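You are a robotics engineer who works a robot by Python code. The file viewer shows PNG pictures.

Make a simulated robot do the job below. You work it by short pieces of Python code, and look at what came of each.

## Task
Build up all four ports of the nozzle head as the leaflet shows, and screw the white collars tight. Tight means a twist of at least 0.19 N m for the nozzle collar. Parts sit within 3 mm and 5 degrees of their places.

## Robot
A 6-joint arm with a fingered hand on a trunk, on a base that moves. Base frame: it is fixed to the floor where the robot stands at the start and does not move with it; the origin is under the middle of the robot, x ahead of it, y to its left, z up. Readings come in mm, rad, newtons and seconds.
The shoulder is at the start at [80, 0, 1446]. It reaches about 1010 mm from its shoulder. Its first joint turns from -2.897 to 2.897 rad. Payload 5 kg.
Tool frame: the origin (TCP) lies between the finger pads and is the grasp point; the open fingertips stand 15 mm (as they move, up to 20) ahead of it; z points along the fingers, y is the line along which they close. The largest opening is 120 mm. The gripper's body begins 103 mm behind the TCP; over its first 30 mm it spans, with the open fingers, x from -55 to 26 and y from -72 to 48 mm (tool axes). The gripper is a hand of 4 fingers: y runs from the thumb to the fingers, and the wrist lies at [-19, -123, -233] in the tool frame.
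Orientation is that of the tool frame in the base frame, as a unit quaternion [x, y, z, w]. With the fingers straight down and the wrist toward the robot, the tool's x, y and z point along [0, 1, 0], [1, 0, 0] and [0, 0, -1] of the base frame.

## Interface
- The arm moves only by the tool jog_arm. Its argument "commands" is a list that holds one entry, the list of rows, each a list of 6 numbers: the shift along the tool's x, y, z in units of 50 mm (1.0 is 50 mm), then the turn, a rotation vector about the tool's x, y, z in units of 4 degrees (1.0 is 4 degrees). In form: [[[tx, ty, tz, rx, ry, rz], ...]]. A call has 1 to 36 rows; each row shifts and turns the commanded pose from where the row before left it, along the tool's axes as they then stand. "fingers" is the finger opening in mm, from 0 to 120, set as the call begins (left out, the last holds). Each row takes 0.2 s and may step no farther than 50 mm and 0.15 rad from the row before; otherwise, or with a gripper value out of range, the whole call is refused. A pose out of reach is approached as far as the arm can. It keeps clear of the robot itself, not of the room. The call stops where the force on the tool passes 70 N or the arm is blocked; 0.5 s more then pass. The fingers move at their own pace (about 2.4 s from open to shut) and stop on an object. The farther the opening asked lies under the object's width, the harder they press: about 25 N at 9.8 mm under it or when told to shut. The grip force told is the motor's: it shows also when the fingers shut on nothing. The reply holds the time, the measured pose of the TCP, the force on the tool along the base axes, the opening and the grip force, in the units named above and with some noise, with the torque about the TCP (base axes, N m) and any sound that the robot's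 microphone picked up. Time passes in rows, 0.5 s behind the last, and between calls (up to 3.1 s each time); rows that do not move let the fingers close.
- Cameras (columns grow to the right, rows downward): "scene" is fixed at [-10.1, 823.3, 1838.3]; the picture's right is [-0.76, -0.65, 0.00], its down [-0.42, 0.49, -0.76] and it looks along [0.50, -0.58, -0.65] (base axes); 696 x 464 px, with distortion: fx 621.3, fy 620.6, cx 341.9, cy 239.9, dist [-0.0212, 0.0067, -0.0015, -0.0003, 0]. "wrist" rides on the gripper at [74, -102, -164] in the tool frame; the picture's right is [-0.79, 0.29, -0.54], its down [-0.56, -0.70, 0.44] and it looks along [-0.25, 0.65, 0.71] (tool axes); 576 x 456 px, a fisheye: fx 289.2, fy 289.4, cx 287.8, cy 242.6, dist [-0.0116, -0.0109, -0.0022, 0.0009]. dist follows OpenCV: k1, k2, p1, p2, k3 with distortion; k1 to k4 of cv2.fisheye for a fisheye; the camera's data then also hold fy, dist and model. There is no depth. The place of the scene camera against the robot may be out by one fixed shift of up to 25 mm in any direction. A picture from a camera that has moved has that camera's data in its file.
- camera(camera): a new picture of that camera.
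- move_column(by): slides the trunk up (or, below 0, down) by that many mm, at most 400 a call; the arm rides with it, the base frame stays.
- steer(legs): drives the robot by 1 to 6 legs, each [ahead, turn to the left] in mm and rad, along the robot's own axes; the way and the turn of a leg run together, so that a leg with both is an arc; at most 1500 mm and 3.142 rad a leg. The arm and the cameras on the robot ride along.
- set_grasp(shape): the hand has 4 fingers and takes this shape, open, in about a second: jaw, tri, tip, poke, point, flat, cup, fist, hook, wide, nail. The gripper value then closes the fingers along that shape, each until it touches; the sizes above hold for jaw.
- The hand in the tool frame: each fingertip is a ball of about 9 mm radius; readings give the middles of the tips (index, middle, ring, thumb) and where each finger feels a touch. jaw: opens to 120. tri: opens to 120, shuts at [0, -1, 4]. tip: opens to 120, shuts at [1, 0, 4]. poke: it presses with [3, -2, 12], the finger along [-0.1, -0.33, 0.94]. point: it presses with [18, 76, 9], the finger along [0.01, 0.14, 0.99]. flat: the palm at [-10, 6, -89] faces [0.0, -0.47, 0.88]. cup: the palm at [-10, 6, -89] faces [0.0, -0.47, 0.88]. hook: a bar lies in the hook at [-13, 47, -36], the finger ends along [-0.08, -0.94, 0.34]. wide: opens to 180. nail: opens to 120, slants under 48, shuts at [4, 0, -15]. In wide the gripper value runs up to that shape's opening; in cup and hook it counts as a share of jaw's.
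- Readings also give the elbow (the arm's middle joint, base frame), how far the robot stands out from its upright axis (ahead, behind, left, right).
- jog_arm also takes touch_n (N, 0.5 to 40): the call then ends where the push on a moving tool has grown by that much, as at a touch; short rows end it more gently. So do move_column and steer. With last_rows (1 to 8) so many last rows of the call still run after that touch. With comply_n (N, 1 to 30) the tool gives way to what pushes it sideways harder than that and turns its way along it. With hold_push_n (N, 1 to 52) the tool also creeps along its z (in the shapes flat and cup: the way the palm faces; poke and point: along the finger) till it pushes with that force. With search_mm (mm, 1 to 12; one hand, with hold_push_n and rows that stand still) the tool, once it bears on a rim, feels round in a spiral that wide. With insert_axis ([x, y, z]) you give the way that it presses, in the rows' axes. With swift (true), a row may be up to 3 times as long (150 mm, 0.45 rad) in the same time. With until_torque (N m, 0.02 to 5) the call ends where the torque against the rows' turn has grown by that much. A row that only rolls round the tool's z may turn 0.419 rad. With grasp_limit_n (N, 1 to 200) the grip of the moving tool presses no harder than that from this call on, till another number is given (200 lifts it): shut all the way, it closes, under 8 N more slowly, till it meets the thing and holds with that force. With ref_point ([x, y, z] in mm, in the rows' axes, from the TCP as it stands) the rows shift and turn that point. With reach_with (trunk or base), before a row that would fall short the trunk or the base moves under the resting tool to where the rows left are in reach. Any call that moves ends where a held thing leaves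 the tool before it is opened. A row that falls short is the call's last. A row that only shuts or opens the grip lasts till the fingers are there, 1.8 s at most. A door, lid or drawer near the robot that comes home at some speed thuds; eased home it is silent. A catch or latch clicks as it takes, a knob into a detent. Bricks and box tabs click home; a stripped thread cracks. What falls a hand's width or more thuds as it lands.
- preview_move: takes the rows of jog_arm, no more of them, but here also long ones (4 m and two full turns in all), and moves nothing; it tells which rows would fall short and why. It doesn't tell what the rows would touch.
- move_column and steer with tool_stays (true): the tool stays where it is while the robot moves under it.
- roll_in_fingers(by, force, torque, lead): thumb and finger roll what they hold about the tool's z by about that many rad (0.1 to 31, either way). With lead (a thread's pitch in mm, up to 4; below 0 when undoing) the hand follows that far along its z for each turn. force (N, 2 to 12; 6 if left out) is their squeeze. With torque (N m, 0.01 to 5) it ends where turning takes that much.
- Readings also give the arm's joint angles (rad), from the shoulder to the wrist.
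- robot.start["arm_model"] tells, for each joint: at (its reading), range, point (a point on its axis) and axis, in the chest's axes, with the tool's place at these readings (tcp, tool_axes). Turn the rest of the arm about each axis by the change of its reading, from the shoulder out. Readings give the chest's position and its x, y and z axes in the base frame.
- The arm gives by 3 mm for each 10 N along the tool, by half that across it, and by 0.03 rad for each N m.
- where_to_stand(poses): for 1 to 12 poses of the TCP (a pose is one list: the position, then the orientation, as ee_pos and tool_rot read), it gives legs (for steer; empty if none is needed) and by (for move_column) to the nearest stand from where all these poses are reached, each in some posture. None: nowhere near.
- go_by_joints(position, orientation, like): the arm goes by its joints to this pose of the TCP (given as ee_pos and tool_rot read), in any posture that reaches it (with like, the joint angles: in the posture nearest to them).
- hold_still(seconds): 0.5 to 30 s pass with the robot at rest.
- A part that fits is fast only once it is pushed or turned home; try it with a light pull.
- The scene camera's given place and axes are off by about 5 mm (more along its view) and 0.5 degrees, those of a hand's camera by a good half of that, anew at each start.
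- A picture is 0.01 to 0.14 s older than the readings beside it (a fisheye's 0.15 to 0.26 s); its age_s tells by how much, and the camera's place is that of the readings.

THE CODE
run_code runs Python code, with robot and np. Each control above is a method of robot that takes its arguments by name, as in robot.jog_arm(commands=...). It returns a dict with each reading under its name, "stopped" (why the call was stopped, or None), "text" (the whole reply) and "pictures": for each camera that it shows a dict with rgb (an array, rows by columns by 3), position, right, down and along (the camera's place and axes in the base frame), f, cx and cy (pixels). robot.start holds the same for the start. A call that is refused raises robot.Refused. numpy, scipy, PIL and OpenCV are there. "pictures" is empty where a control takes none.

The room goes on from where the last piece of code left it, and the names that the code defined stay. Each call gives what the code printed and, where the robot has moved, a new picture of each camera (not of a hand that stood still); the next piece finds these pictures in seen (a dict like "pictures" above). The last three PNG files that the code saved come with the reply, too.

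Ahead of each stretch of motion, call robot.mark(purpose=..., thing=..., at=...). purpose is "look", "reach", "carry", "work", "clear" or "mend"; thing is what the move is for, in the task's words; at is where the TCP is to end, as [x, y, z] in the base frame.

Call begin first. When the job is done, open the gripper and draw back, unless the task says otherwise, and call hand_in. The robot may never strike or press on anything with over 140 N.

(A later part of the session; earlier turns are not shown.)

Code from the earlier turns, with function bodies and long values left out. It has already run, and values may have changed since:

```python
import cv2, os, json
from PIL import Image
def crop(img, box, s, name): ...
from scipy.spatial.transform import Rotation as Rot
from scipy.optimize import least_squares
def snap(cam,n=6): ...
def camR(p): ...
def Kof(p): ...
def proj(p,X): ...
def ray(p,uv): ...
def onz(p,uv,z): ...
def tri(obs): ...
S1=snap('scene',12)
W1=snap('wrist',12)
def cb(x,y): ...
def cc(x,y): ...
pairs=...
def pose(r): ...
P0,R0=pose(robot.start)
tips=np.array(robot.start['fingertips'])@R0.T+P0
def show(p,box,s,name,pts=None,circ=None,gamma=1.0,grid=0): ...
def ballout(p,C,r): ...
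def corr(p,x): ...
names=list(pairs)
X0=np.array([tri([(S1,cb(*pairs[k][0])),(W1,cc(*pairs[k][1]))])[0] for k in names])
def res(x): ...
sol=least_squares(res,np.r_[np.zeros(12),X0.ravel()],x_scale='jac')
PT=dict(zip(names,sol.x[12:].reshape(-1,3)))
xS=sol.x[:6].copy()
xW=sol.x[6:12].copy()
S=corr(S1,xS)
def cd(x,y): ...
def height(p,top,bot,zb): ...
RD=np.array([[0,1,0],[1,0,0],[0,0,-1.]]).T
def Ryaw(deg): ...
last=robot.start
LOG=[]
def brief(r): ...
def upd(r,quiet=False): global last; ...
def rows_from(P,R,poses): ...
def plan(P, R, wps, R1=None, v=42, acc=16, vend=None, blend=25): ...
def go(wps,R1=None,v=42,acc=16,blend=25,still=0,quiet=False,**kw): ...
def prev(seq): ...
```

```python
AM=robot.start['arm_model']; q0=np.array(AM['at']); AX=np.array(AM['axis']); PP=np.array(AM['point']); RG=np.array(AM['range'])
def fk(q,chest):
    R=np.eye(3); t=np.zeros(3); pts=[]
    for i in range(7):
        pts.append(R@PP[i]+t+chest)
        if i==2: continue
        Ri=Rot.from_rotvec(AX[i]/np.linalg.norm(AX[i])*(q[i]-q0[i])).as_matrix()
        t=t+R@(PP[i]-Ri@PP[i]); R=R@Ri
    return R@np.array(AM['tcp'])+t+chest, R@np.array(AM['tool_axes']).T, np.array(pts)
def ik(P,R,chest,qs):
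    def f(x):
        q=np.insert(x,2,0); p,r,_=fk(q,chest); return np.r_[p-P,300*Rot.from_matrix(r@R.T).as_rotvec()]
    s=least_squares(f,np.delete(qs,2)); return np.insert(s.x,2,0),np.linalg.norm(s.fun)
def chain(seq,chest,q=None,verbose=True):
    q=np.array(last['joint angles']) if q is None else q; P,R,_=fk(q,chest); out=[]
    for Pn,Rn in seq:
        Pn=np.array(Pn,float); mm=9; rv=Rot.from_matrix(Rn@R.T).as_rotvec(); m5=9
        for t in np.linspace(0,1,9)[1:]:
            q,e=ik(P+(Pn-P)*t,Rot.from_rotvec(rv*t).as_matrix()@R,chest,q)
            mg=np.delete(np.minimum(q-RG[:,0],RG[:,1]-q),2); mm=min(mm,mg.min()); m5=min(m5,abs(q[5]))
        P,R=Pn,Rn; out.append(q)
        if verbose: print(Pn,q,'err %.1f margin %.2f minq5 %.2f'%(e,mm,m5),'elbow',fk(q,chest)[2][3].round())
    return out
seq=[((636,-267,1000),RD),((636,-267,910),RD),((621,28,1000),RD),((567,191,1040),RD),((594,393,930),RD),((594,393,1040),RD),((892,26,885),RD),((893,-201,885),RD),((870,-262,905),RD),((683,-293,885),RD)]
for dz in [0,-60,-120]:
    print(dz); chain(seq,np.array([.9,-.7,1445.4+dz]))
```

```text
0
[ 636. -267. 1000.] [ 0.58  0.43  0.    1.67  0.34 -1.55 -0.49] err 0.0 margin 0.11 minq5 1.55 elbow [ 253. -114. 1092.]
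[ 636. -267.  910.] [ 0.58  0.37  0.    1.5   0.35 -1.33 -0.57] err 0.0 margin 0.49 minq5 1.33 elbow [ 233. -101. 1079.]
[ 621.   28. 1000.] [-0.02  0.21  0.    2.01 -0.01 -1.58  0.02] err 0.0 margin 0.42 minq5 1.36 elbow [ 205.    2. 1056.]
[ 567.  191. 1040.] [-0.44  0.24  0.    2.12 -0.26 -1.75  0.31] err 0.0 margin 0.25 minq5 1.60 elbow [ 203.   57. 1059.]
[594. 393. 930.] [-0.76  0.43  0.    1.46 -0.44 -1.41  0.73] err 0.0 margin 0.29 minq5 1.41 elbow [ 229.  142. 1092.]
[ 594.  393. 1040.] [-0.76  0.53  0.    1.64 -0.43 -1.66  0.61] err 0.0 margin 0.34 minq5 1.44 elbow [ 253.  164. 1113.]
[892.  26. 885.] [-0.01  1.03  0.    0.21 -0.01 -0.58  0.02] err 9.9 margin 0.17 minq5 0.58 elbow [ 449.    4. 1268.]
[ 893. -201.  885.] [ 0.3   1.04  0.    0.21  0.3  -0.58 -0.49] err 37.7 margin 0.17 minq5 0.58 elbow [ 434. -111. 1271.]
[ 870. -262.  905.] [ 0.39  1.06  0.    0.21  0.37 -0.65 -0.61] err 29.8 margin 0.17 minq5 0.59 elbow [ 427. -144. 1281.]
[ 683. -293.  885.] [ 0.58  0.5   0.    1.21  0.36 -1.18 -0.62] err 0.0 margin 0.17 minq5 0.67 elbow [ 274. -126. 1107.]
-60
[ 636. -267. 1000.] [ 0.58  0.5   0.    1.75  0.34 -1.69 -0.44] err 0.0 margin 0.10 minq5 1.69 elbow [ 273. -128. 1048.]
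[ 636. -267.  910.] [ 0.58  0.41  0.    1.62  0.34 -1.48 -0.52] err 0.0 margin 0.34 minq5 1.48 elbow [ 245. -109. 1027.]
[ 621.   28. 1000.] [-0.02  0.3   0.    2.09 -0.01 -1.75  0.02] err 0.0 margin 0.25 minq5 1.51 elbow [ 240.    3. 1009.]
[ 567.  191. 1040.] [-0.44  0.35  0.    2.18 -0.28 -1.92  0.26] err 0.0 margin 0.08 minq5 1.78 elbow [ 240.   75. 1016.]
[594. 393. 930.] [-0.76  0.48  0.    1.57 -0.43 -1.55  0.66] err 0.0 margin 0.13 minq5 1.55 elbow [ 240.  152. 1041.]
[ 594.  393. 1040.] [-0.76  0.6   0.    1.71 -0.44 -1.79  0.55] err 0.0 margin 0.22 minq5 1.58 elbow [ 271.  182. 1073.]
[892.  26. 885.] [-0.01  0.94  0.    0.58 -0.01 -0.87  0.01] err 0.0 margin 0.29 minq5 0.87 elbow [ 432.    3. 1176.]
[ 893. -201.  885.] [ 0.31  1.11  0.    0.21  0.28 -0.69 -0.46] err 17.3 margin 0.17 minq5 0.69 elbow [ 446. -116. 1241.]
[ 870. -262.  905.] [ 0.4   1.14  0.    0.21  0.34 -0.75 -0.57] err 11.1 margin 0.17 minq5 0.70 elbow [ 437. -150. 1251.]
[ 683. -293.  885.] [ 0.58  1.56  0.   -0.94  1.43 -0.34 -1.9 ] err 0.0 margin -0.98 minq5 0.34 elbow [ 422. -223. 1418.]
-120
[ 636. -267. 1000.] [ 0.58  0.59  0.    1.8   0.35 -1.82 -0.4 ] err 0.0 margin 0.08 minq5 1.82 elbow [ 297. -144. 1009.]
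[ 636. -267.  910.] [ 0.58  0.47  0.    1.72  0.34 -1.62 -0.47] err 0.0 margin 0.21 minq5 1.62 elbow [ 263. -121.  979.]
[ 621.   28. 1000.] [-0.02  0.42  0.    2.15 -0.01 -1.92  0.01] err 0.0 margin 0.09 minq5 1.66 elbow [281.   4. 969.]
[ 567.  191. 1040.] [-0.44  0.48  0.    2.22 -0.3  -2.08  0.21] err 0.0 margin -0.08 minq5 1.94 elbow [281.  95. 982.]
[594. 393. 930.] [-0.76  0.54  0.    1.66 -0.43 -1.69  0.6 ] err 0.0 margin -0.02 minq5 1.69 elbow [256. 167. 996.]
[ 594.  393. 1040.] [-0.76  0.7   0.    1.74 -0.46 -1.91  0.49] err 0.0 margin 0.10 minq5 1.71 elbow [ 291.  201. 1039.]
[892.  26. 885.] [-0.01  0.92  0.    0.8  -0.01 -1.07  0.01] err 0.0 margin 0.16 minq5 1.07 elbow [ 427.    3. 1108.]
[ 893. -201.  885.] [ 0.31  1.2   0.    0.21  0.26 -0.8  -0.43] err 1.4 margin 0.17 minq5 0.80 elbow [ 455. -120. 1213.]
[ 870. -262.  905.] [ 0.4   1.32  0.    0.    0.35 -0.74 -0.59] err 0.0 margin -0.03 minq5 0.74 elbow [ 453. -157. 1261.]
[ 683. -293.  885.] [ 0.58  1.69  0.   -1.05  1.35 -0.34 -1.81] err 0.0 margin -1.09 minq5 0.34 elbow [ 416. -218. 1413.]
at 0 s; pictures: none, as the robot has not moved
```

```python
VIEWS={}
def look(name,n=8,scene=False):
    p=snap('wrist',n); p['P'],p['R']=pose(last); p['tips']=np.array(last['fingertips']); p['last']=LOG[-1] if LOG else None; VIEWS[name]=p
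    print(name,'cam in tool',p['R'].T@(p['position']-p['P']),Rot.from_matrix(p['R'].T@camR(p)).as_rotvec(degrees=True))
    if scene:
        s=snap('scene',n); VIEWS[name+'_s']=s
    return p
W1['P'],W1['R']=P0,R0; W1['tips']=np.array(robot.start['fingertips']); VIEWS['w0']=W1; VIEWS['w0_s']=S1
print('cam in tool',R0.T@(W1['position']-P0),Rot.from_matrix(R0.T@camR(W1)).as_rotvec(degrees=True))
robot.mark(purpose='reach',thing='brass pin',at=[636,-267,915])
upd(robot.set_grasp(shape='tip'))
go([(610,-320,1040)],RD,fingers=36)
w=look('w1',scene=True)
show(w,(0,0,576,456),2,'a.png',grid=50)
```

```text
cam in tool [  71.5 -102.  -162.8] [-34.69  48.08 140.63]
t=0.9 P=[ 509.  -502.2 1189. ] rot=[0. 0. 0.] F=[-0.6, 0.6, -0.4] M=[0.0, 0.0, -0.01] w=116.1 g=0.1 stop=None
    fingertips: [[-0.6, 64.3, 4.7], [-12.4, -3.2, -49.9], [-32.7, -7.5, -63.2], [0.3, -70.0, 1.4]]
t=3.2 P=[ 609.2 -318.7 1040.1] rot=[0. 0. 0.] F=[0.6, -0.5, 0.3] M=[0.01, -0.02, -0.01] w=34.7 g=0.1 stop=None
    fingertips: [[1.1, 26.4, 4.3], [-11.5, -3.5, -54.4], [-32.7, -7.7, -66.0], [-0.2, -26.7, 3.0]] | joints allow a turn about the tool's z of: [1.92, -1.047]
w1 cam in tool [  72.4 -101.1 -163.5] [-34.86  47.96 140.64]
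at 3 s; pictures: scene, wrist, a.png
```

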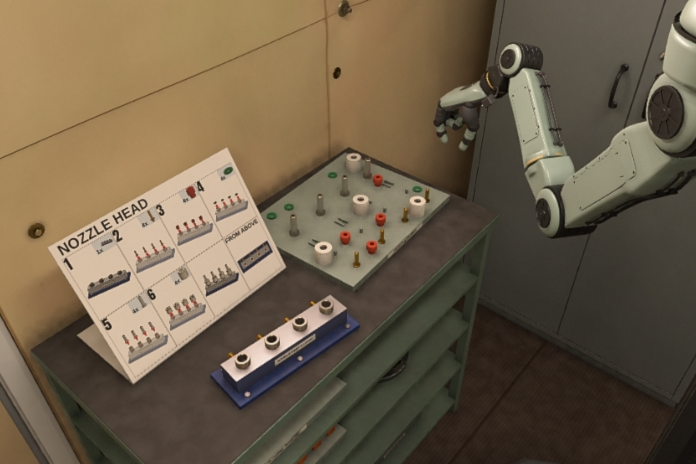

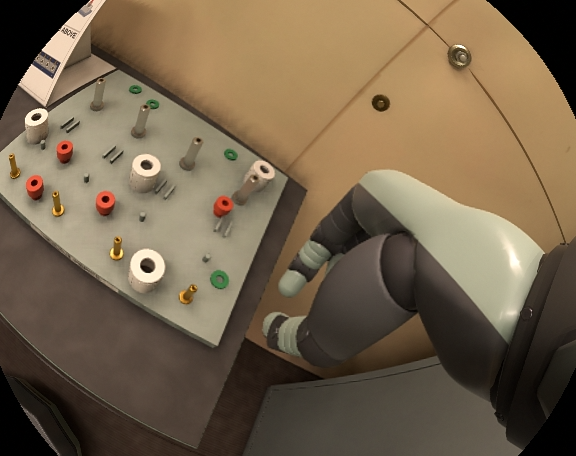

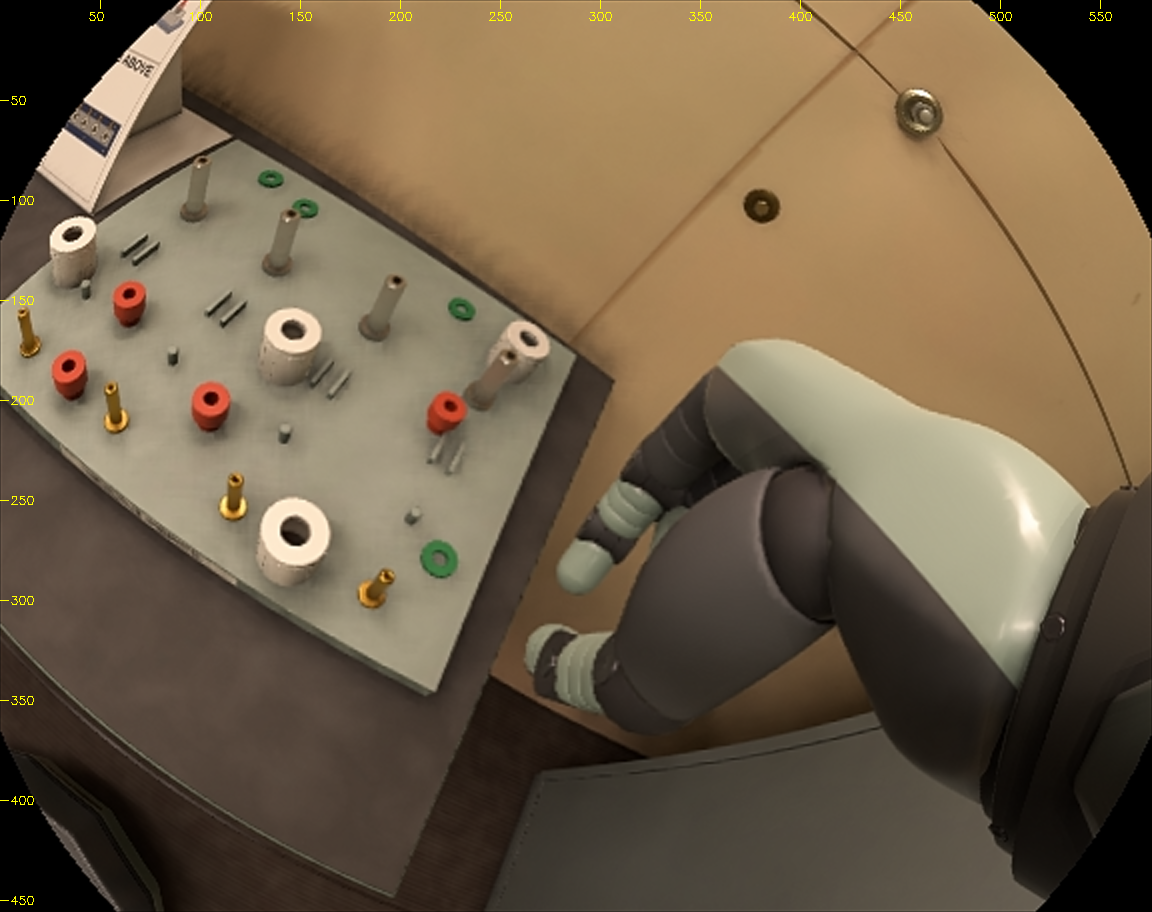

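```python
w=VIEWS['w1']
show(w,(95,225,245,315),9,'a.png',grid=10)
show(w,(0,100,170,225),8,'b.png',grid=10)
show(w,(160,120,290,245),9,'c.png',grid=10)
```

```text
at 3 s; pictures: a.png, b.png, c.png
```

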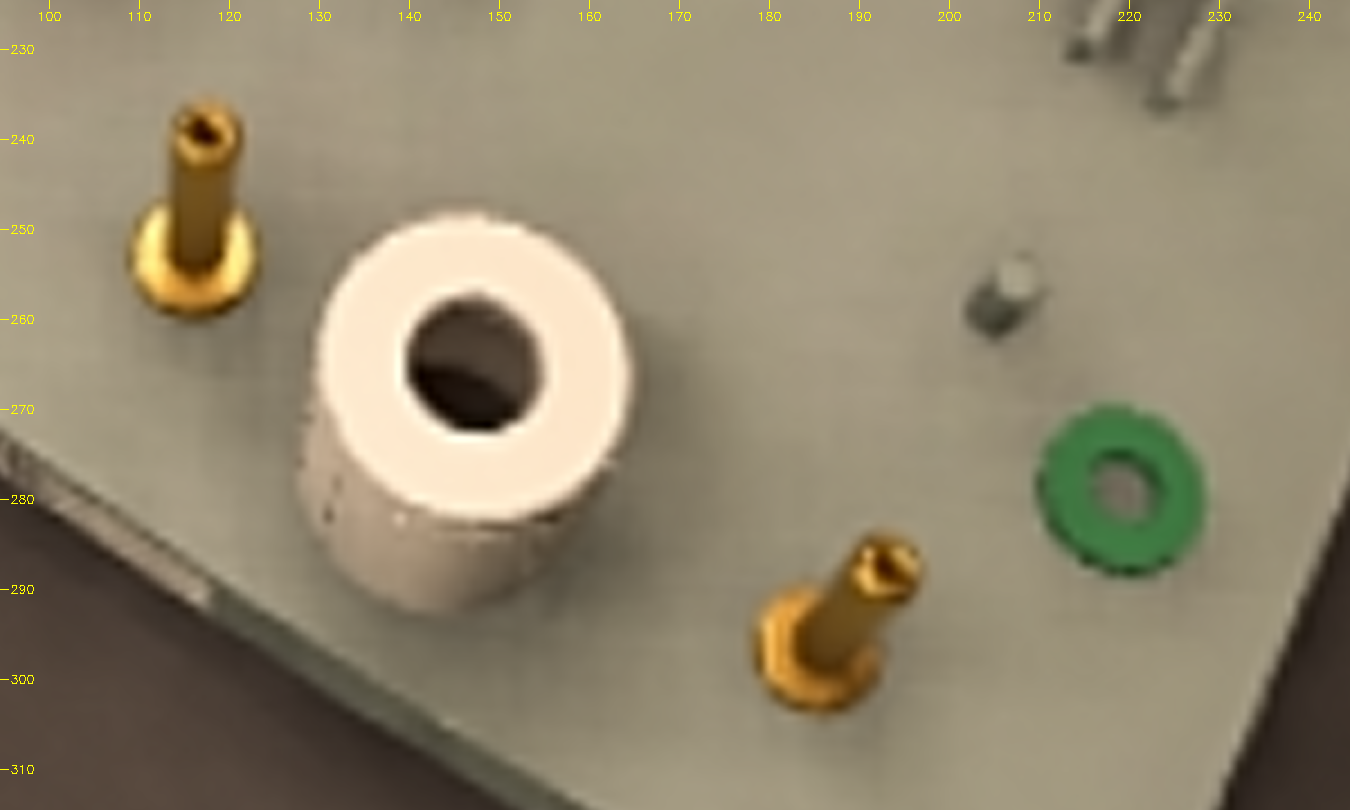

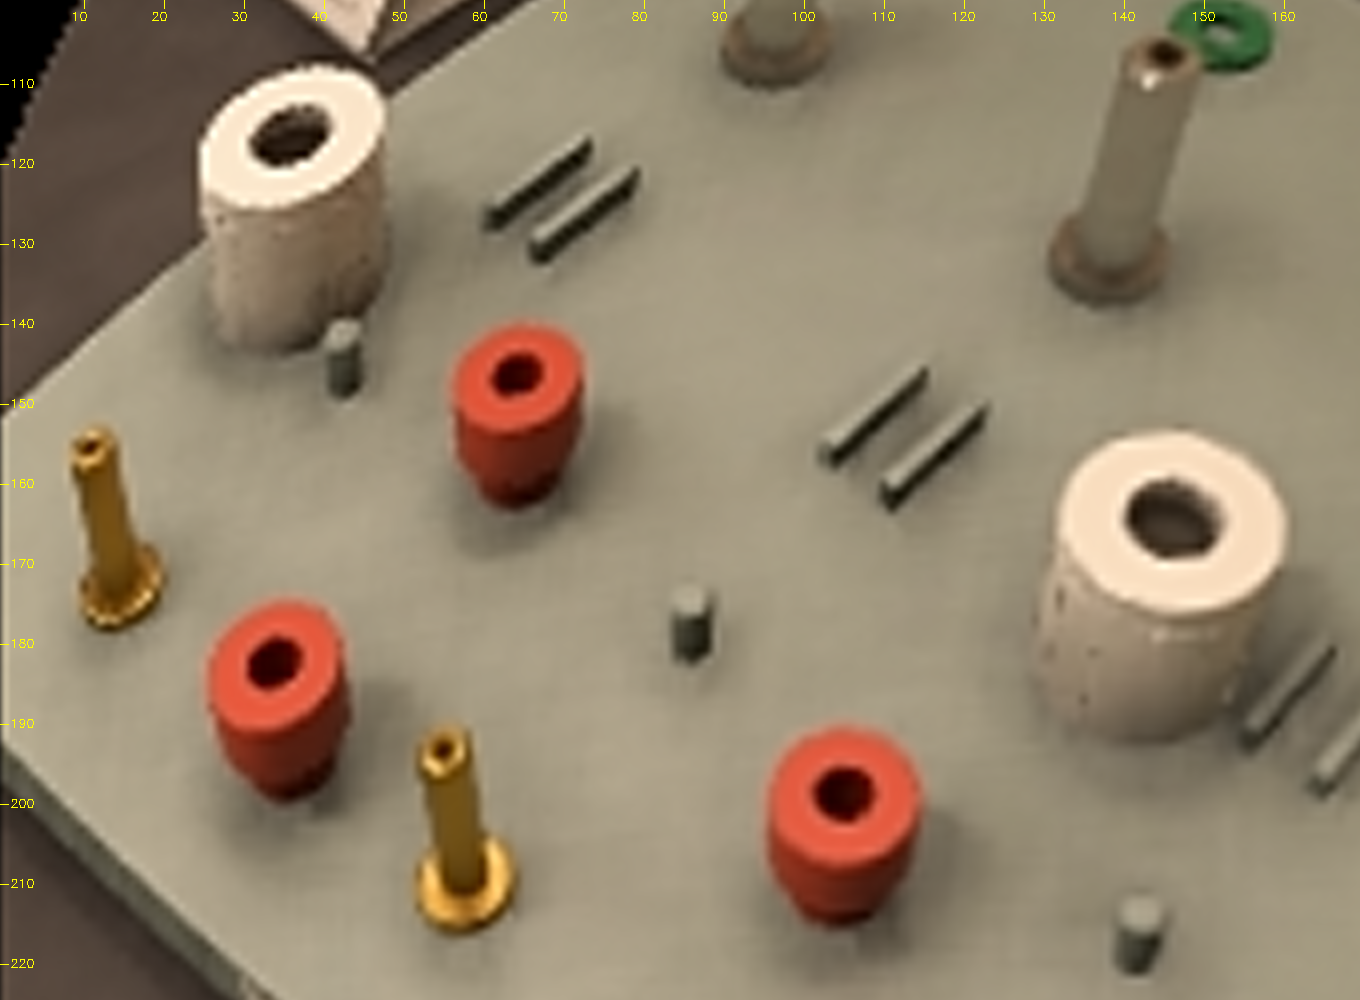

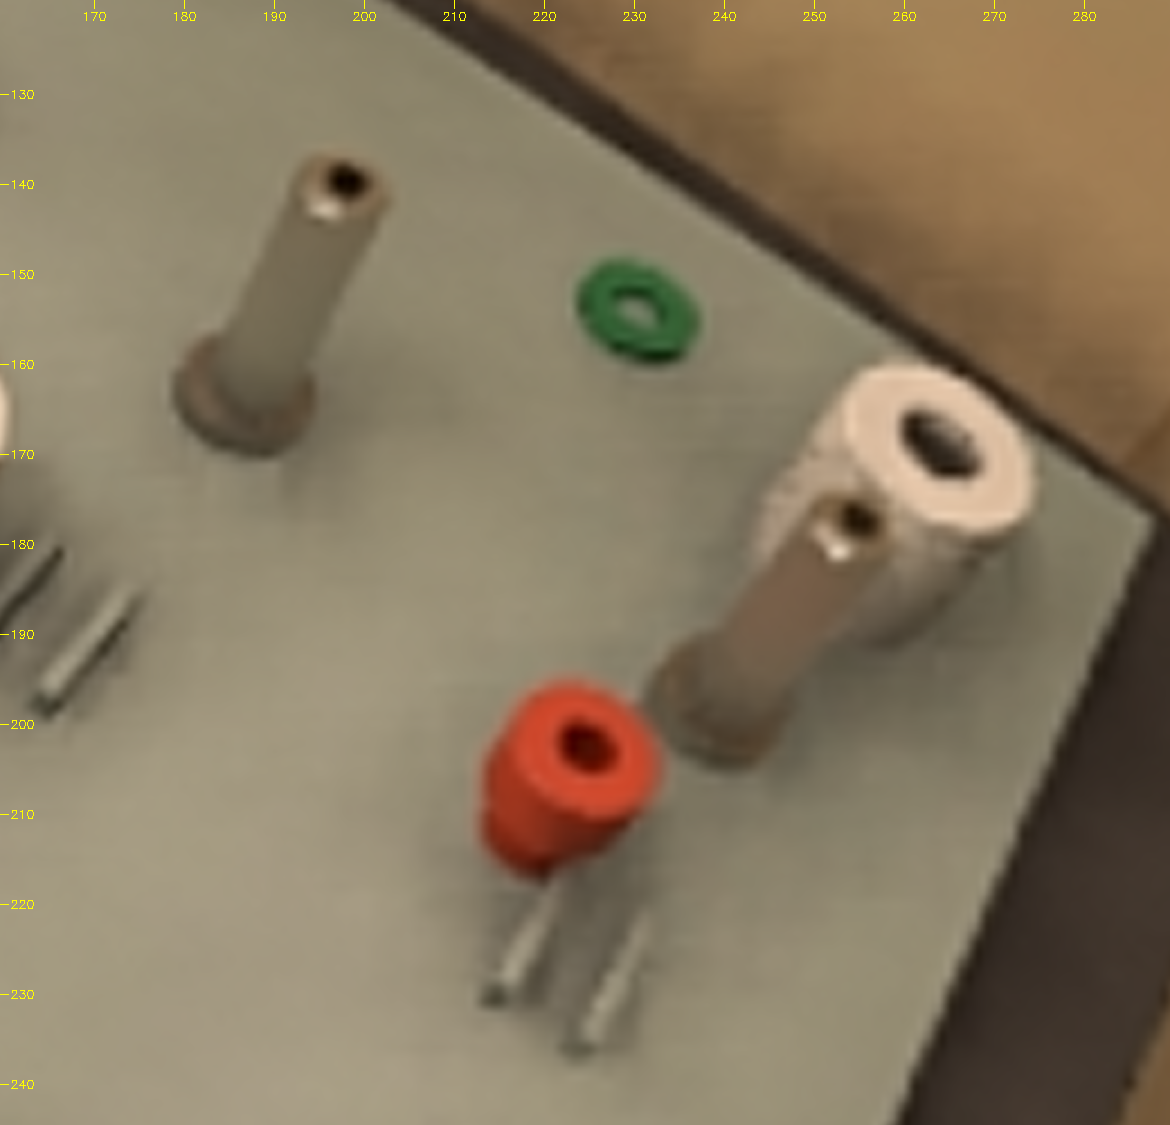

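```python
from scipy.ndimage import map_coordinates, gaussian_filter1d, gaussian_filter
def circ3(C,r,n=48,axis=None,t=None):
    t=np.linspace(0,2*np.pi,n,endpoint=False) if t is None else t
    if axis is None: a,b=np.array([1.,0,0]),np.array([0,1.,0])
    else:
        axis=np.array(axis,float)/np.linalg.norm(axis); a=np.array([1.,0,0])-axis*axis[0]; a/=np.linalg.norm(a); b=np.cross(axis,a)
    return np.array(C)+r*(np.outer(np.cos(t),a)+np.outer(np.sin(t),b))
def chan(p,kind):
    f=p['f32']; R,G,B=f[...,0],f[...,1],f[...,2]
    return {'lum':.3*R+.59*G+.11*B,'R':R,'B':B,'green':G-R,'red':R-G,'brass':(R-B)/(R+B+20)*200}[kind]
def edges(img,uv,nrm,pol,rng=2.5):
    s=np.arange(-rng-1,rng+1.001,.125)
    Q=uv[:,None,:]+nrm[:,None,:]*s[None,:,None]
    v=map_coordinates(img,[Q[...,1].ravel(),Q[...,0].ravel()],order=3,mode='nearest').reshape(len(uv),-1)
    g=gaussian_filter1d(v,3,axis=1,order=1,mode='nearest')*8
    g=np.abs(g) if pol==0 else g*pol
    gi=g[:,8:-8]; j=gi.argmax(1)+8; i=np.arange(len(uv))
    a,b,c=g[i,j-1],g[i,j],g[i,j+1]; d=np.clip(.5*(a-c)/np.minimum(a-2*b+c,-1e-9),-1,1)
    ok=(j>8)&(j<len(s)-9)
    return s[j]+d*.125, b*ok
def fitcirc(p,C,r,kind,pol,rng=2.5,fixr=False,mask=None,it=3,gmin=3):
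    # pol=+1: value grows outward
    img=chan(p,kind); C=np.array(C,float); t=np.linspace(0,2*np.pi,48,endpoint=False)
    for k in range(it):
        uv=proj(p,circ3(C,r,t=t)); tg=proj(p,circ3(C,r,t=t+.01))-uv; n=np.c_[tg[:,1],-tg[:,0]]; n/=np.linalg.norm(n,axis=1)[:,None]
        n*=np.sign(np.sum(n*(uv-proj(p,C)),1))[:,None]
        off,g=edges(img,uv,n,pol,rng if k==0 else min(rng,1.5)); E=uv+n*off[:,None]; w=(g>max(gmin,.25*np.median(g)))*1.
        if mask is not None: w*=mask(t,E)
        if w.sum()<8: return None
        f=lambda x:np.r_[w*np.sum((proj(p,circ3([x[0],x[1],C[2]],r if fixr else x[2],t=t))-E)*n,1),(x[2]-r)*.01]
        s=least_squares(f,[C[0],C[1],r],loss='soft_l1',f_scale=.2); C[:2]=s.x[:2]; r=r if fixr else s.x[2]
    return dict(C=C,r=r,uv=proj(p,C)[0],rms=np.sqrt((s.fun**2).sum()/w.sum()),n=int(w.sum()))
FE={'col':(7.5,'lum',1),'red':(3.8,'R',1),'ring':(10,'green',-1)}
OBS={}
def cal(name):
    return corr(VIEWS[name],xS if name.endswith('_s') else xW)
def auto(name,keys,rng=2.5,verbose=True):
    p=cal(name)
    for k in keys:
        g=[g for g in FE if k.startswith(g)][0]; r,kind,pol=FE[g]
        uv=proj(p,PT[k])[0]
        if not(8<uv[0]<p['rgb'].shape[1]-8 and 8<uv[1]<p['rgb'].shape[0]-8): continue
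        f=fitcirc(p,PT[k],r,kind,pol,rng=rng)
        if f is None: print(name,k,'fail'); continue
        good=f['rms']<.3 and f['n']>=36
        if verbose: print(name,k,f['C']-PT[k],'r %.2f rms %.2f n %d'%(f['r'],f['rms'],f['n']),f['uv'],'' if good else 'BAD')
        if good: OBS[(name,k)]=(f['uv'],.15)
ks=[k for k in names if k[:3] in('col','red','rin')]
for v in ['w0','w1','w0_s']: auto(v,ks)
```

```text
w0 colA [-0.07  0.06  0.  ] r 8.26 rms 0.13 n 48 [ 32.56 111.07] 
w0 colB [-0.14 -0.38  0.  ] r 8.12 rms 0.08 n 48 [ 98.14 138.99] 
w0 colC [-0.34 -0.05  0.  ] r 8.30 rms 0.11 n 48 [ 87.95 194.99] 
w0 colD [-0.22 -0.74  0.  ] r 7.97 rms 0.16 n 48 [181.83 140.84] 
w0 red1 [-0.44  0.2   0.  ] r 4.42 rms 0.06 n 48 [ 49.57 129.69] 
w0 red2 [-0.27  0.38  0.  ] r 4.52 rms 0.09 n 48 [ 29.43 150.73] 
w0 red3 [-0.5   0.14  0.  ] r 4.70 rms 0.11 n 48 [ 70.75 159.59] 
w0 red4 [-0.77 -0.67  0.  ] r 4.35 rms 0.11 n 48 [147.82 162.8 ] 
w0 ring1 [0.08 0.71 0.  ] r 12.58 rms 0.27 n 48 [101.37  90.69] 
w0 ring2 [-0.01  0.4   0.  ] r 12.72 rms 0.24 n 48 [112.13 100.53] 
w0 ring3 [0.35 0.37 0.  ] r 12.62 rms 0.21 n 48 [163.32 132.95] 
w0 ring4 [-0.05  0.2   0.  ] r 12.27 rms 0.14 n 48 [136.93 211.07] 
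w1 colA [1.65 0.02 0.  ] r 8.33 rms 0.12 n 48 [ 35.87 116.39] 
w1 colB [1.31 1.37 0.  ] r 8.33 rms 0.14 n 48 [146.25 164.45] 
w1 colC [1.63 2.27 0.  ] r 8.43 rms 0.12 n 48 [147.23 265.01] 
w1 colD [0.1  1.74 0.  ] r 7.94 rms 0.16 n 48 [264.04 168.94] 
w1 red1 [1.64 1.12 0.  ] r 4.78 rms 0.10 n 48 [ 64.23 146.32] 
w1 red2 [2.  1.4 0. ] r 4.81 rms 0.07 n 48 [ 33.83 182.41] 
w1 red3 [1.35 1.68 0.  ] r 4.82 rms 0.10 n 48 [105.08 198.75] 
w1 red4 [0.34 2.15 0.  ] r 4.60 rms 0.11 n 48 [224.86 202.72] 
w1 ring1 [1.19 1.39 0.  ] r 12.30 rms 0.29 n 48 [134.95  88.62] 
w1 ring2 [1.75 1.48 0.  ] r 11.98 rms 0.33 n 48 [152.5  103.13] BAD
w1 ring3 [1.02 2.41 0.  ] r 12.28 rms 0.28 n 48 [230.45 153.81] 
w1 ring4 [1.76 2.75 0.  ] r 12.24 rms 0.18 n 48 [219.4  278.88] 
w0_s colA [ 0.25 -0.44  0.  ] r 7.95 rms 0.09 n 48 [322.92 246.93] 
w0_s colB [ 0.3  -0.47  0.  ] r 7.99 rms 0.34 n 48 [360.23 198.73] BAD
w0_s colC [-0.25  0.17  0.  ] r 7.82 rms 0.10 n 48 [417.13 200.41] 
w0_s colD [-0.48 -0.1   0.  ] r 7.74 rms 0.31 n 48 [353.4  156.85] BAD
w0_s red1 [0.01 0.18 0.  ] r 4.35 rms 0.11 n 48 [344.84 234.07] 
w0_s red2 [-0.03 -0.04  0.  ] r 4.31 rms 0.06 n 48 [371.49 243.44] 
w0_s red3 [-0.18  0.05  0.  ] r 4.16 rms 0.06 n 48 [380.22 215.92] 
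w0_s red4 [-0.35 -0.26  0.  ] r 4.65 rms 0.06 n 48 [377.57 176.6 ] 
w0_s ring1 [ 1.02 -0.8   0.  ] r 12.28 rms 0.26 n 48 [271.14 215.08] 
w0_s ring2 [ 0.33 -0.59  0.  ] r 12.20 rms 0.23 n 48 [288.49 206.3 ] 
w0_s ring3 [ 0.6 -0.6  0. ] r 12.41 rms 0.31 n 48 [331.97 174.46] BAD
w0_s ring4 [ 0.4  -0.77  0.  ] r 12.38 rms 0.22 n 48 [416.83 188.47]
at 3 s; pictures: none, as the robot has not moved
```

```python
CAMOFF=R0.T@(W1['position']-np.array([509.15,-502.3,1188.9])); CAMROT=RD.T@camR(W1)
def toolpose(p):
    R=camR(p)@CAMROT.T; return p['position']-R@CAMOFF,R
for v in ['w0','w1']:
    P,R=toolpose(VIEWS[v]); print(v,P,Rot.from_matrix(R@RD.T).as_rotvec(degrees=True))
def cpx(box0,s,x,y): return np.array([box0[0]+(x+.5)/s-.5,box0[1]+(y+.5)/s-.5])
for k in names:
    if k[:3] in('pin','noz'):
        OBS[('w0_s',k)]=(np.array(cb(*pairs[k][0])),.5); OBS[('w0',k)]=(np.array(cc(*pairs[k][1])),.5)
OBS[('w1','pin4')]=(cpx((95,225),9,886,567),.3); OBS[('w1','pin3')]=(cpx((95,225),9,206,131),.3)
OBS[('w1','pin2')]=(cpx((0,100),8,444,750),.3); OBS[('w1','pin1')]=(cpx((0,100),8,92,448),.3)
OBS[('w1','noz3')]=(cpx((160,120),9,345,183),.4); OBS[('w1','noz4')]=(cpx((160,120),9,856,522),.4); OBS[('w1','noz2')]=(cpx((0,100),8,1165,55),.4)
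del PT['corner']
TIPOBS=[('w0',0,(299.5,234.5),1.),('w0',1,(319,248.5),1.),('w0',3,(251.5,394),1.)]
DV={}
def BA(sp=.15,sr=.0004,verbose=True,extra=None):
    global xS,xW
    keys=sorted({k for v,k in OBS}); vs=sorted({v for v,k in OBS if not v.endswith('_s')}); ki={k:i for i,k in enumerate(keys)}
    byv={}
    for (v,k),(uv,s) in OBS.items(): byv.setdefault(v,[]).append((ki[k],uv,s))
    byv={v:(np.array([a[0] for a in L]),np.array([a[1] for a in L]),np.array([a[2] for a in L])[:,None]) for v,L in byv.items()}
    n0=12+6*len(vs); P0_=np.array([PT[k] for k in keys])
    def res(x,det=False):
        X=x[n0:].reshape(-1,3); r=[]; D={}
        for v,(idx,uv,s) in byv.items():
            if v.endswith('_s'): c=corr(VIEWS[v],x[:6])
            else: j=12+6*vs.index(v); c=corr(VIEWS[v],x[6:12]+x[j:j+6])
            e=proj(c,X[idx])-uv; r.append((e/s).ravel()); D[v]=e
        for v,i,uv,s in TIPOBS:
            P,R=toolpose(VIEWS[v]); e=proj(corr(VIEWS[v],x[6:12]),P+R@VIEWS[v]['tips'][i])[0]-uv; r.append(e/s); D[v+'tip%d'%i]=e[None]
        r+=[x[:3]/15,x[3:6]/.009,x[6:9]/2.5,x[9:12]/.005,(x[12:n0].reshape(-1,6)/np.r_[[sp]*3,[sr]*3]).ravel(),((X-P0_)/30).ravel()]
        for g in ['col','red','ring','noz','pin','port','peg']:
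            z=np.array([X[i,2] for i,k in enumerate(keys) if k.startswith(g)])
            if len(z): r.append((z-z.mean())/.1)
        if extra: r.append(extra(x,dict(zip(keys,X))))
        return D if det else np.concatenate(r)
    s=least_squares(res,np.r_[xS,xW,np.concatenate([DV.get(v,np.zeros(6)) for v in vs]),P0_.ravel()],x_scale='jac',loss='soft_l1',max_nfev=25)
    xS,xW=s.x[:6].copy(),s.x[6:12].copy()
    for j,v in enumerate(vs): DV[v]=s.x[12+6*j:18+6*j]
    for k,X in zip(keys,s.x[n0:].reshape(-1,3)): PT[k]=X
    if verbose:
        print('cost',s.cost,'S',xS[:3],xS[3:]*1e3,'W',xW[:3],xW[3:]*1e3)
        for v,e in res(s.x,True).items(): print(' ',v,'rms %.2f'%np.sqrt((e**2).mean()),e.mean(0),(DV[v]*[1,1,1,1e3,1e3,1e3]) if v in DV else '')
        for k in keys: print(k,PT[k],end='; ')
        print()
BA()
w=cal('w1'); P,R=toolpose(VIEWS['w1'])
show(w,(245,250,335,360),10,'a.png',circ=[ballout(w,P+R@t,9) for t in w['tips'][[0,3]]],grid=10,gamma=.8)
```

```text
w0 [ 509.15 -502.3  1188.9 ] [0. 0. 0.]
w1 [ 609.83 -318.38 1040.87] [-0.13  0.05 -0.07]
cost 8.452387453521336 S [ -2.74  15.47 -15.36] [-3.82  2.92 12.9 ] W [-0.99 -1.91 -1.42] [4.54 0.17 0.89]
  w0 rms 0.11 [-0.04  0.04] [ 0.01 -0.04  0.01  0.06  0.13  0.22]
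  w1 rms 0.04 [ 0.01 -0.  ] [-0.01  0.04 -0.01 -0.06 -0.1  -0.18]
  w0_s rms 0.09 [-0.03 -0.02] 
  w0tip0 rms 0.43 [-0.48 -0.37] 
  w0tip1 rms 0.61 [-0.78 -0.36] 
  w0tip3 rms 0.51 [0.64 0.32] 
colA [696.52  69.18 911.58]; colB [ 745.51 -125.27  911.58]; colC [ 633.23 -209.64  911.57]; colD [ 879.36 -261.27  911.59]; noz1 [812.08  45.31 929.95]; noz2 [817.62 -55.86 929.95]; noz3 [ 822.22 -156.16  929.95]; noz4 [ 827.01 -256.27  929.95]; pin1 [627.12  34.82 911.39]; pin2 [632.02 -64.97 911.39]; pin3 [ 637.22 -164.95  911.39]; pin4 [ 641.82 -265.3   911.39]; red1 [696.81  -7.97 899.56]; red2 [628.14 -21.23 899.58]; red3 [ 674.61 -114.89  899.57]; red4 [ 781.29 -242.4   899.56]; ring1 [903.08  32.27 876.45]; ring2 [895.   -21.59 876.44]; ring3 [ 902.86 -198.85  876.44]; ring4 [ 688.6  -291.78  876.44];
at 3 s; pictures: a.png
```

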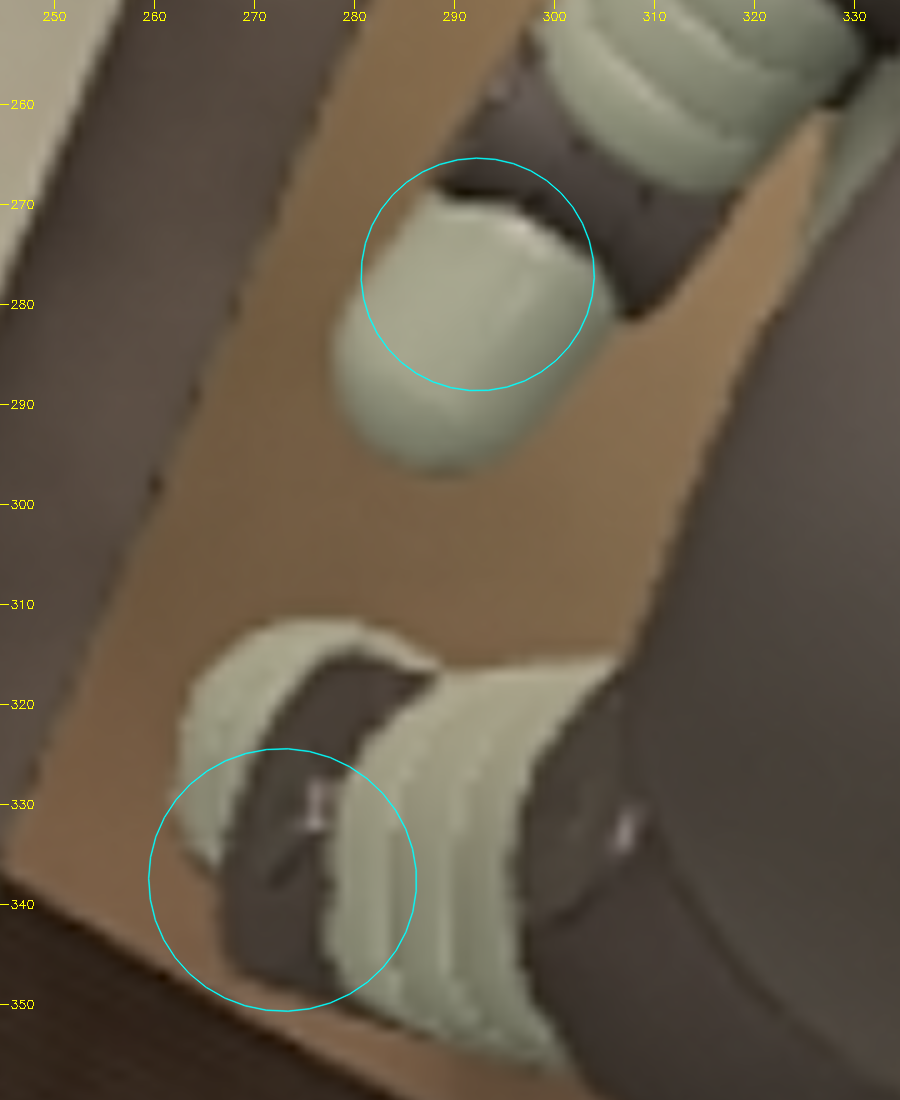

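```python
upd(robot.hold_still(seconds=0.5))
w=look('w1b'); print(toolpose(w)[0])
w=cal('w1b'); P,R=toolpose(VIEWS['w1b'])
show(w,(245,250,335,360),10,'a.png',circ=[ballout(w,P+R@t,9) for t in w['tips'][[0,3]]],grid=10,gamma=.8)
s=corr(snap('scene',8),xS)
show(s,(425,85,495,160),12,'b.png',circ=[ballout(s,P+R@t,9) for t in w['tips'][[0,3]]],grid=10,gamma=.8)
```

```text
t=3.7 P=[ 608.7 -318.7 1039.9] rot=[0. 0. 0.] F=[-0.3, -0.1, -1.3] M=[0.04, -0.01, -0.02] w=34.7 g=0.1 stop=None
    mean force: [0.2, 0.17, 0.28] | fingertips: [[1.0, 26.8, 5.4], [-11.5, -3.5, -54.4], [-33.1, -8.2, -65.5], [-0.1, -28.1, 3.9]]
w1b cam in tool [  72.3 -101.1 -163.5] [-34.83  48.02 140.65]
[ 609.44 -318.36 1040.69]
at 4 s; pictures: scene, wrist, a.png, b.png
```

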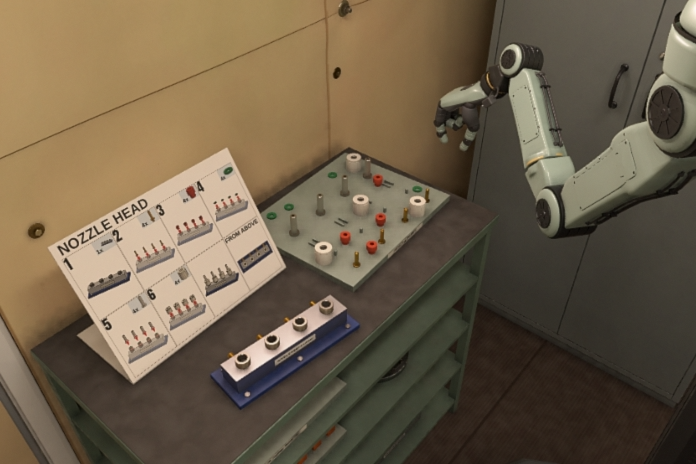

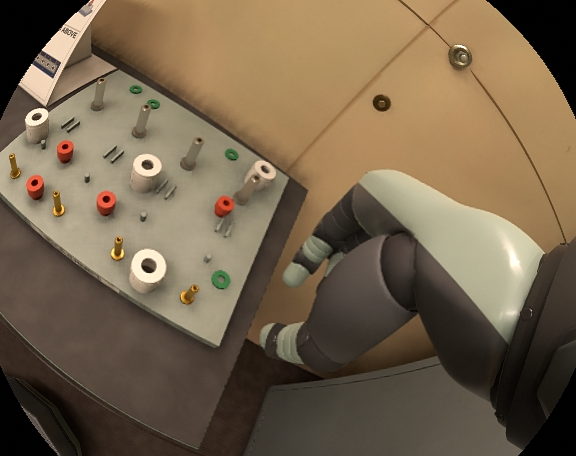

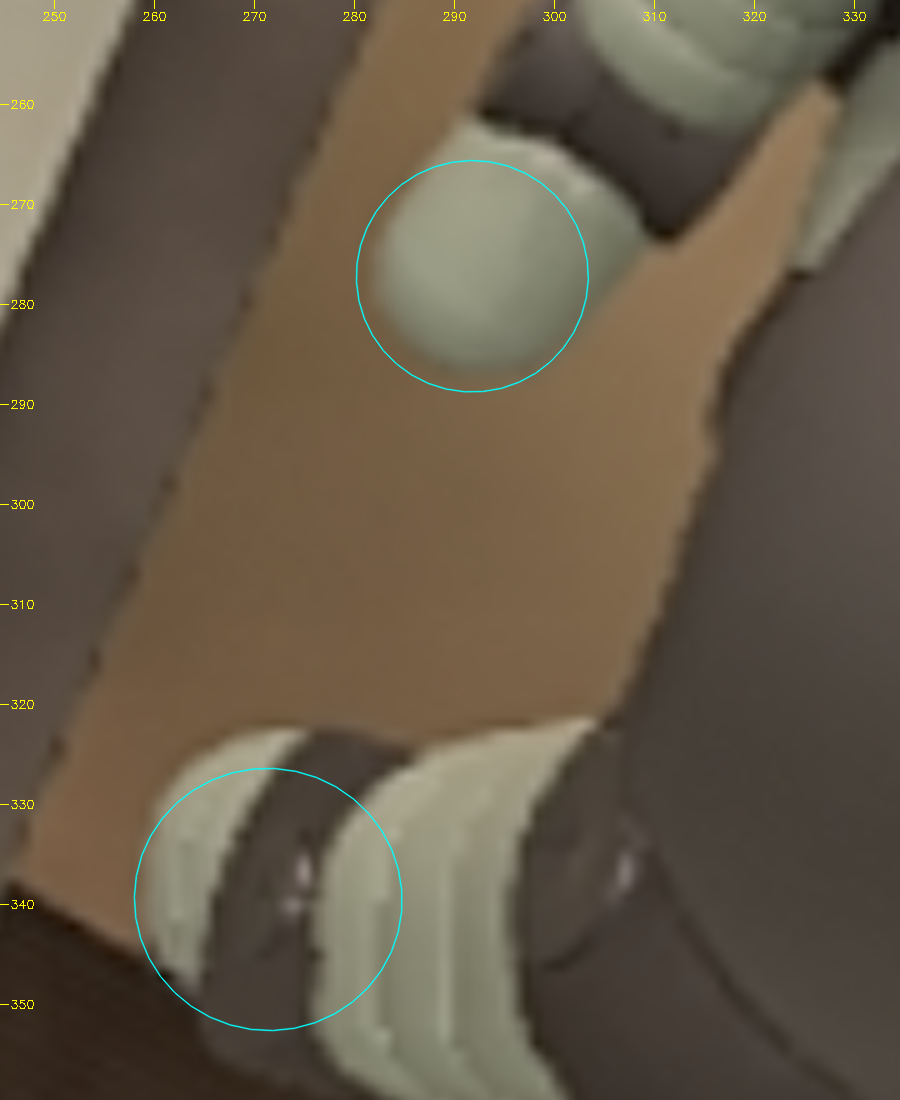

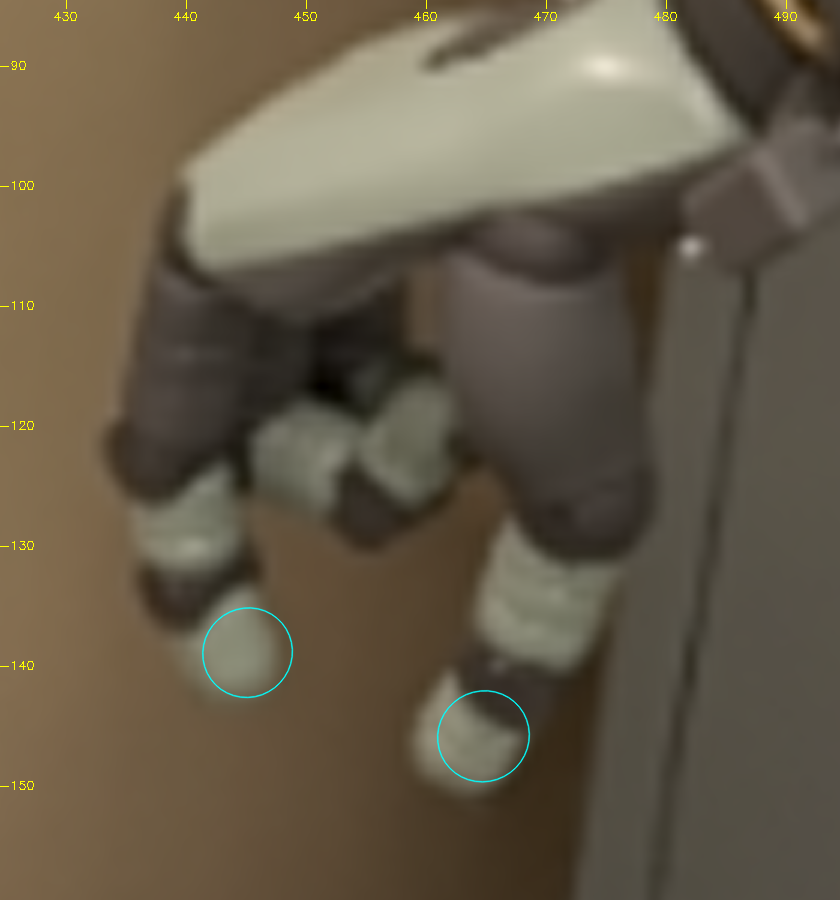

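```python
print(last['tool_rot'],LOG[-2]['tool_rot'], last['chest position'], last['chest axes'], last['robot x, y, heading'])
P,R=toolpose(VIEWS['w1b']); print(Rot.from_matrix(R@RD.T).as_rotvec(degrees=True))
p,r,_=fk(np.array(last['joint angles']),np.array(last['chest position'])); print(p,Rot.from_matrix(r@RD.T).as_rotvec(degrees=True))
def track(pa,pb,uv,h=5):
    a=chan(pa,'lum'); b=chan(pb,'lum'); g=np.mgrid[-h:h+1,-h:h+1].reshape(2,-1)
    t=map_coordinates(a,[uv[1]+g[0],uv[0]+g[1]],order=3)
    s=least_squares(lambda d:map_coordinates(b,[uv[1]+d[1]+g[0],uv[0]+d[0]+g[1]],order=3)-t,[0.,0.],diff_step=None); return np.array(uv)+s.x
for (v,k) in list(OBS):
    if v=='w1':
        uv,s=OBS.pop((v,k))
        if k[:3] in('pin','noz'): n=track(VIEWS['w1'],VIEWS['w1b'],uv); OBS[('w1b',k)]=(n,s); print(k,n-uv)
auto('w1b',ks,verbose=False)
TIPOBS.append(('w1b',0,(292.3,276.5),.8))
BA()
```

```text
[0.707, 0.707, 0.0, 0.0] [0.707, 0.707, 0.0, 0.0] [1.0, -0.6, 1445.4] [[1.0, 0.0, -0.0001], [0.0, 1.0, 0.0001], [0.0001, -0.0001, 1.0]] [2.6, -3.1, -0.004]
[-0.09  0.01 -0.06]
[ 610.   -319.42 1039.86] [-0.03 -0.03  0.08]
pin4 [1.33 0.15]
pin3 [1.01 0.08]
pin2 [ 0.62 -0.03]
pin1 [ 0.34 -0.11]
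noz3 [ 0.95 -0.12]
noz4 [ 1.27 -0.07]
noz2 [ 0.76 -0.13]
cost 6.829145577604863 S [-0.63 13.31 -9.75] [-3.54  2.79 13.57] W [-1.42 -1.33 -0.8 ] [5.71 1.35 2.24]
  w0 rms 0.11 [-0.03  0.05] [ 0.02 -0.03  0.01  0.04  0.15  0.09]
  w0_s rms 0.09 [-0.02 -0.02] 
  w1b rms 0.03 [ 0. -0.] [-0.02  0.03 -0.01 -0.03 -0.11 -0.06]
  w0tip0 rms 0.56 [-0.3  -0.74] 
  w0tip1 rms 0.63 [-0.55 -0.71] 
  w0tip3 rms 0.83 [1.08 0.44] 
  w1btip0 rms 0.30 [-0.29  0.31] 
colA [696.17  66.46 913.53]; colB [ 744.86 -126.98  913.52]; colC [ 632.96 -211.07  913.52]; colD [ 878.16 -262.16  913.53]; noz1 [811.16  42.7  931.99]; noz2 [816.58 -58.05 931.98]; noz3 [ 821.12 -157.89  931.98]; noz4 [ 825.95 -257.71  931.99]; pin1 [626.94  32.21 913.31]; pin2 [631.77 -67.12 913.31]; pin3 [ 636.9  -166.63  913.32]; pin4 [ 641.41 -266.45  913.31]; red1 [696.29 -10.31 901.64]; red2 [627.86 -23.47 901.66]; red3 [ 674.18 -116.8   901.65]; red4 [ 780.38 -243.78  901.65]; ring1 [901.77  29.69 878.76]; ring2 [893.77 -23.91 878.75]; ring3 [ 901.48 -200.43  878.75]; ring4 [ 687.92 -292.81  878.75];
at 4 s; pictures: none, as the robot has not moved
```

```python
go([(638,-272,975),(641.3,-267,936)],RD,fingers=26,still=3)
w=look('w2'); print(toolpose(w)[0],Rot.from_matrix(toolpose(w)[1]@RD.T).as_rotvec(degrees=True),last['tool_rot'])
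auto('w2',ks,rng=3)
w=cal('w2'); P,R=toolpose(VIEWS['w2'])
show(w,(235,255,335,365),10,'a.png',pts=proj(w,[PT['pin4'],PT['pin4']-[0,0,36]]),circ=[ballout(w,P+R@t,9) for t in w['tips'][[0,3]]],grid=10,gamma=.8)
show(w,(0,0,576,456),2,'b.png',grid=50,pts=proj(w,list(PT.values())))
```

```text
t=5.6 P=[ 642.1 -268.   937.1] rot=[0. 0. 0.] F=[0.6, 0.1, 0.3] M=[0.01, 0.04, -0.02] w=24.8 g=0.0 stop=None
    mean force: [-0.2, -0.43, 0.17] | fingertips: [[1.2, 21.2, 4.6], [-11.5, -3.5, -54.4], [-32.9, -8.3, -66.7], [0.1, -22.6, 3.5]] | joints allow a turn about the tool's z of: [2.618, -1.396]
w2 cam in tool [  72.4 -102.6 -163.1] [-34.79  48.17 140.6 ]
[ 641.68 -267.37  937.62] [-0.05 -0.09 -0.01] [0.707, 0.707, 0.0, 0.0]
w2 colA [-0.44  0.62  0.  ] r 8.62 rms 0.13 n 48 [35.42 78.81] 
w2 colB [ 0.06 -0.2   0.  ] r 8.54 rms 0.15 n 48 [187.76 141.43] 
w2 colC [-0.7  -0.64  0.  ] r 8.75 rms 0.18 n 48 [203.  284.1] 
w2 colD [ 1.38 -1.73  0.  ] r 8.43 rms 0.20 n 48 [326.04 157.89] 
w2 red1 [-0.34  0.2   0.  ] r 4.96 rms 0.08 n 48 [ 71.32 115.49] 
w2 red2 [-0.65  0.04  0.  ] r 5.03 rms 0.10 n 48 [ 26.19 162.1 ] 
w2 red3 [-0.47 -0.27  0.  ] r 5.03 rms 0.14 n 48 [130.74 185.89] 
w2 red4 [ 0.33 -0.37  0.  ] r 4.89 rms 0.13 n 48 [288.82 196.34] 
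w2 ring1 [1.49 1.15 0.  ] r 12.73 rms 0.46 n 48 [160.05  58.45] BAD
w2 ring2 [ 2.91 -2.67  0.  ] r 9.42 rms 0.54 n 23 [184.65  76.03] BAD
w2 ring3 [ 1.73 -0.67  0.  ] r 12.71 rms 0.47 n 48 [280.59 138.95] BAD
w2 ring4 [-0.35 -0.83  0.  ] r 12.72 rms 0.27 n 36 [289.12 296.14]
at 6 s; pictures: scene, wrist, a.png, b.png
```

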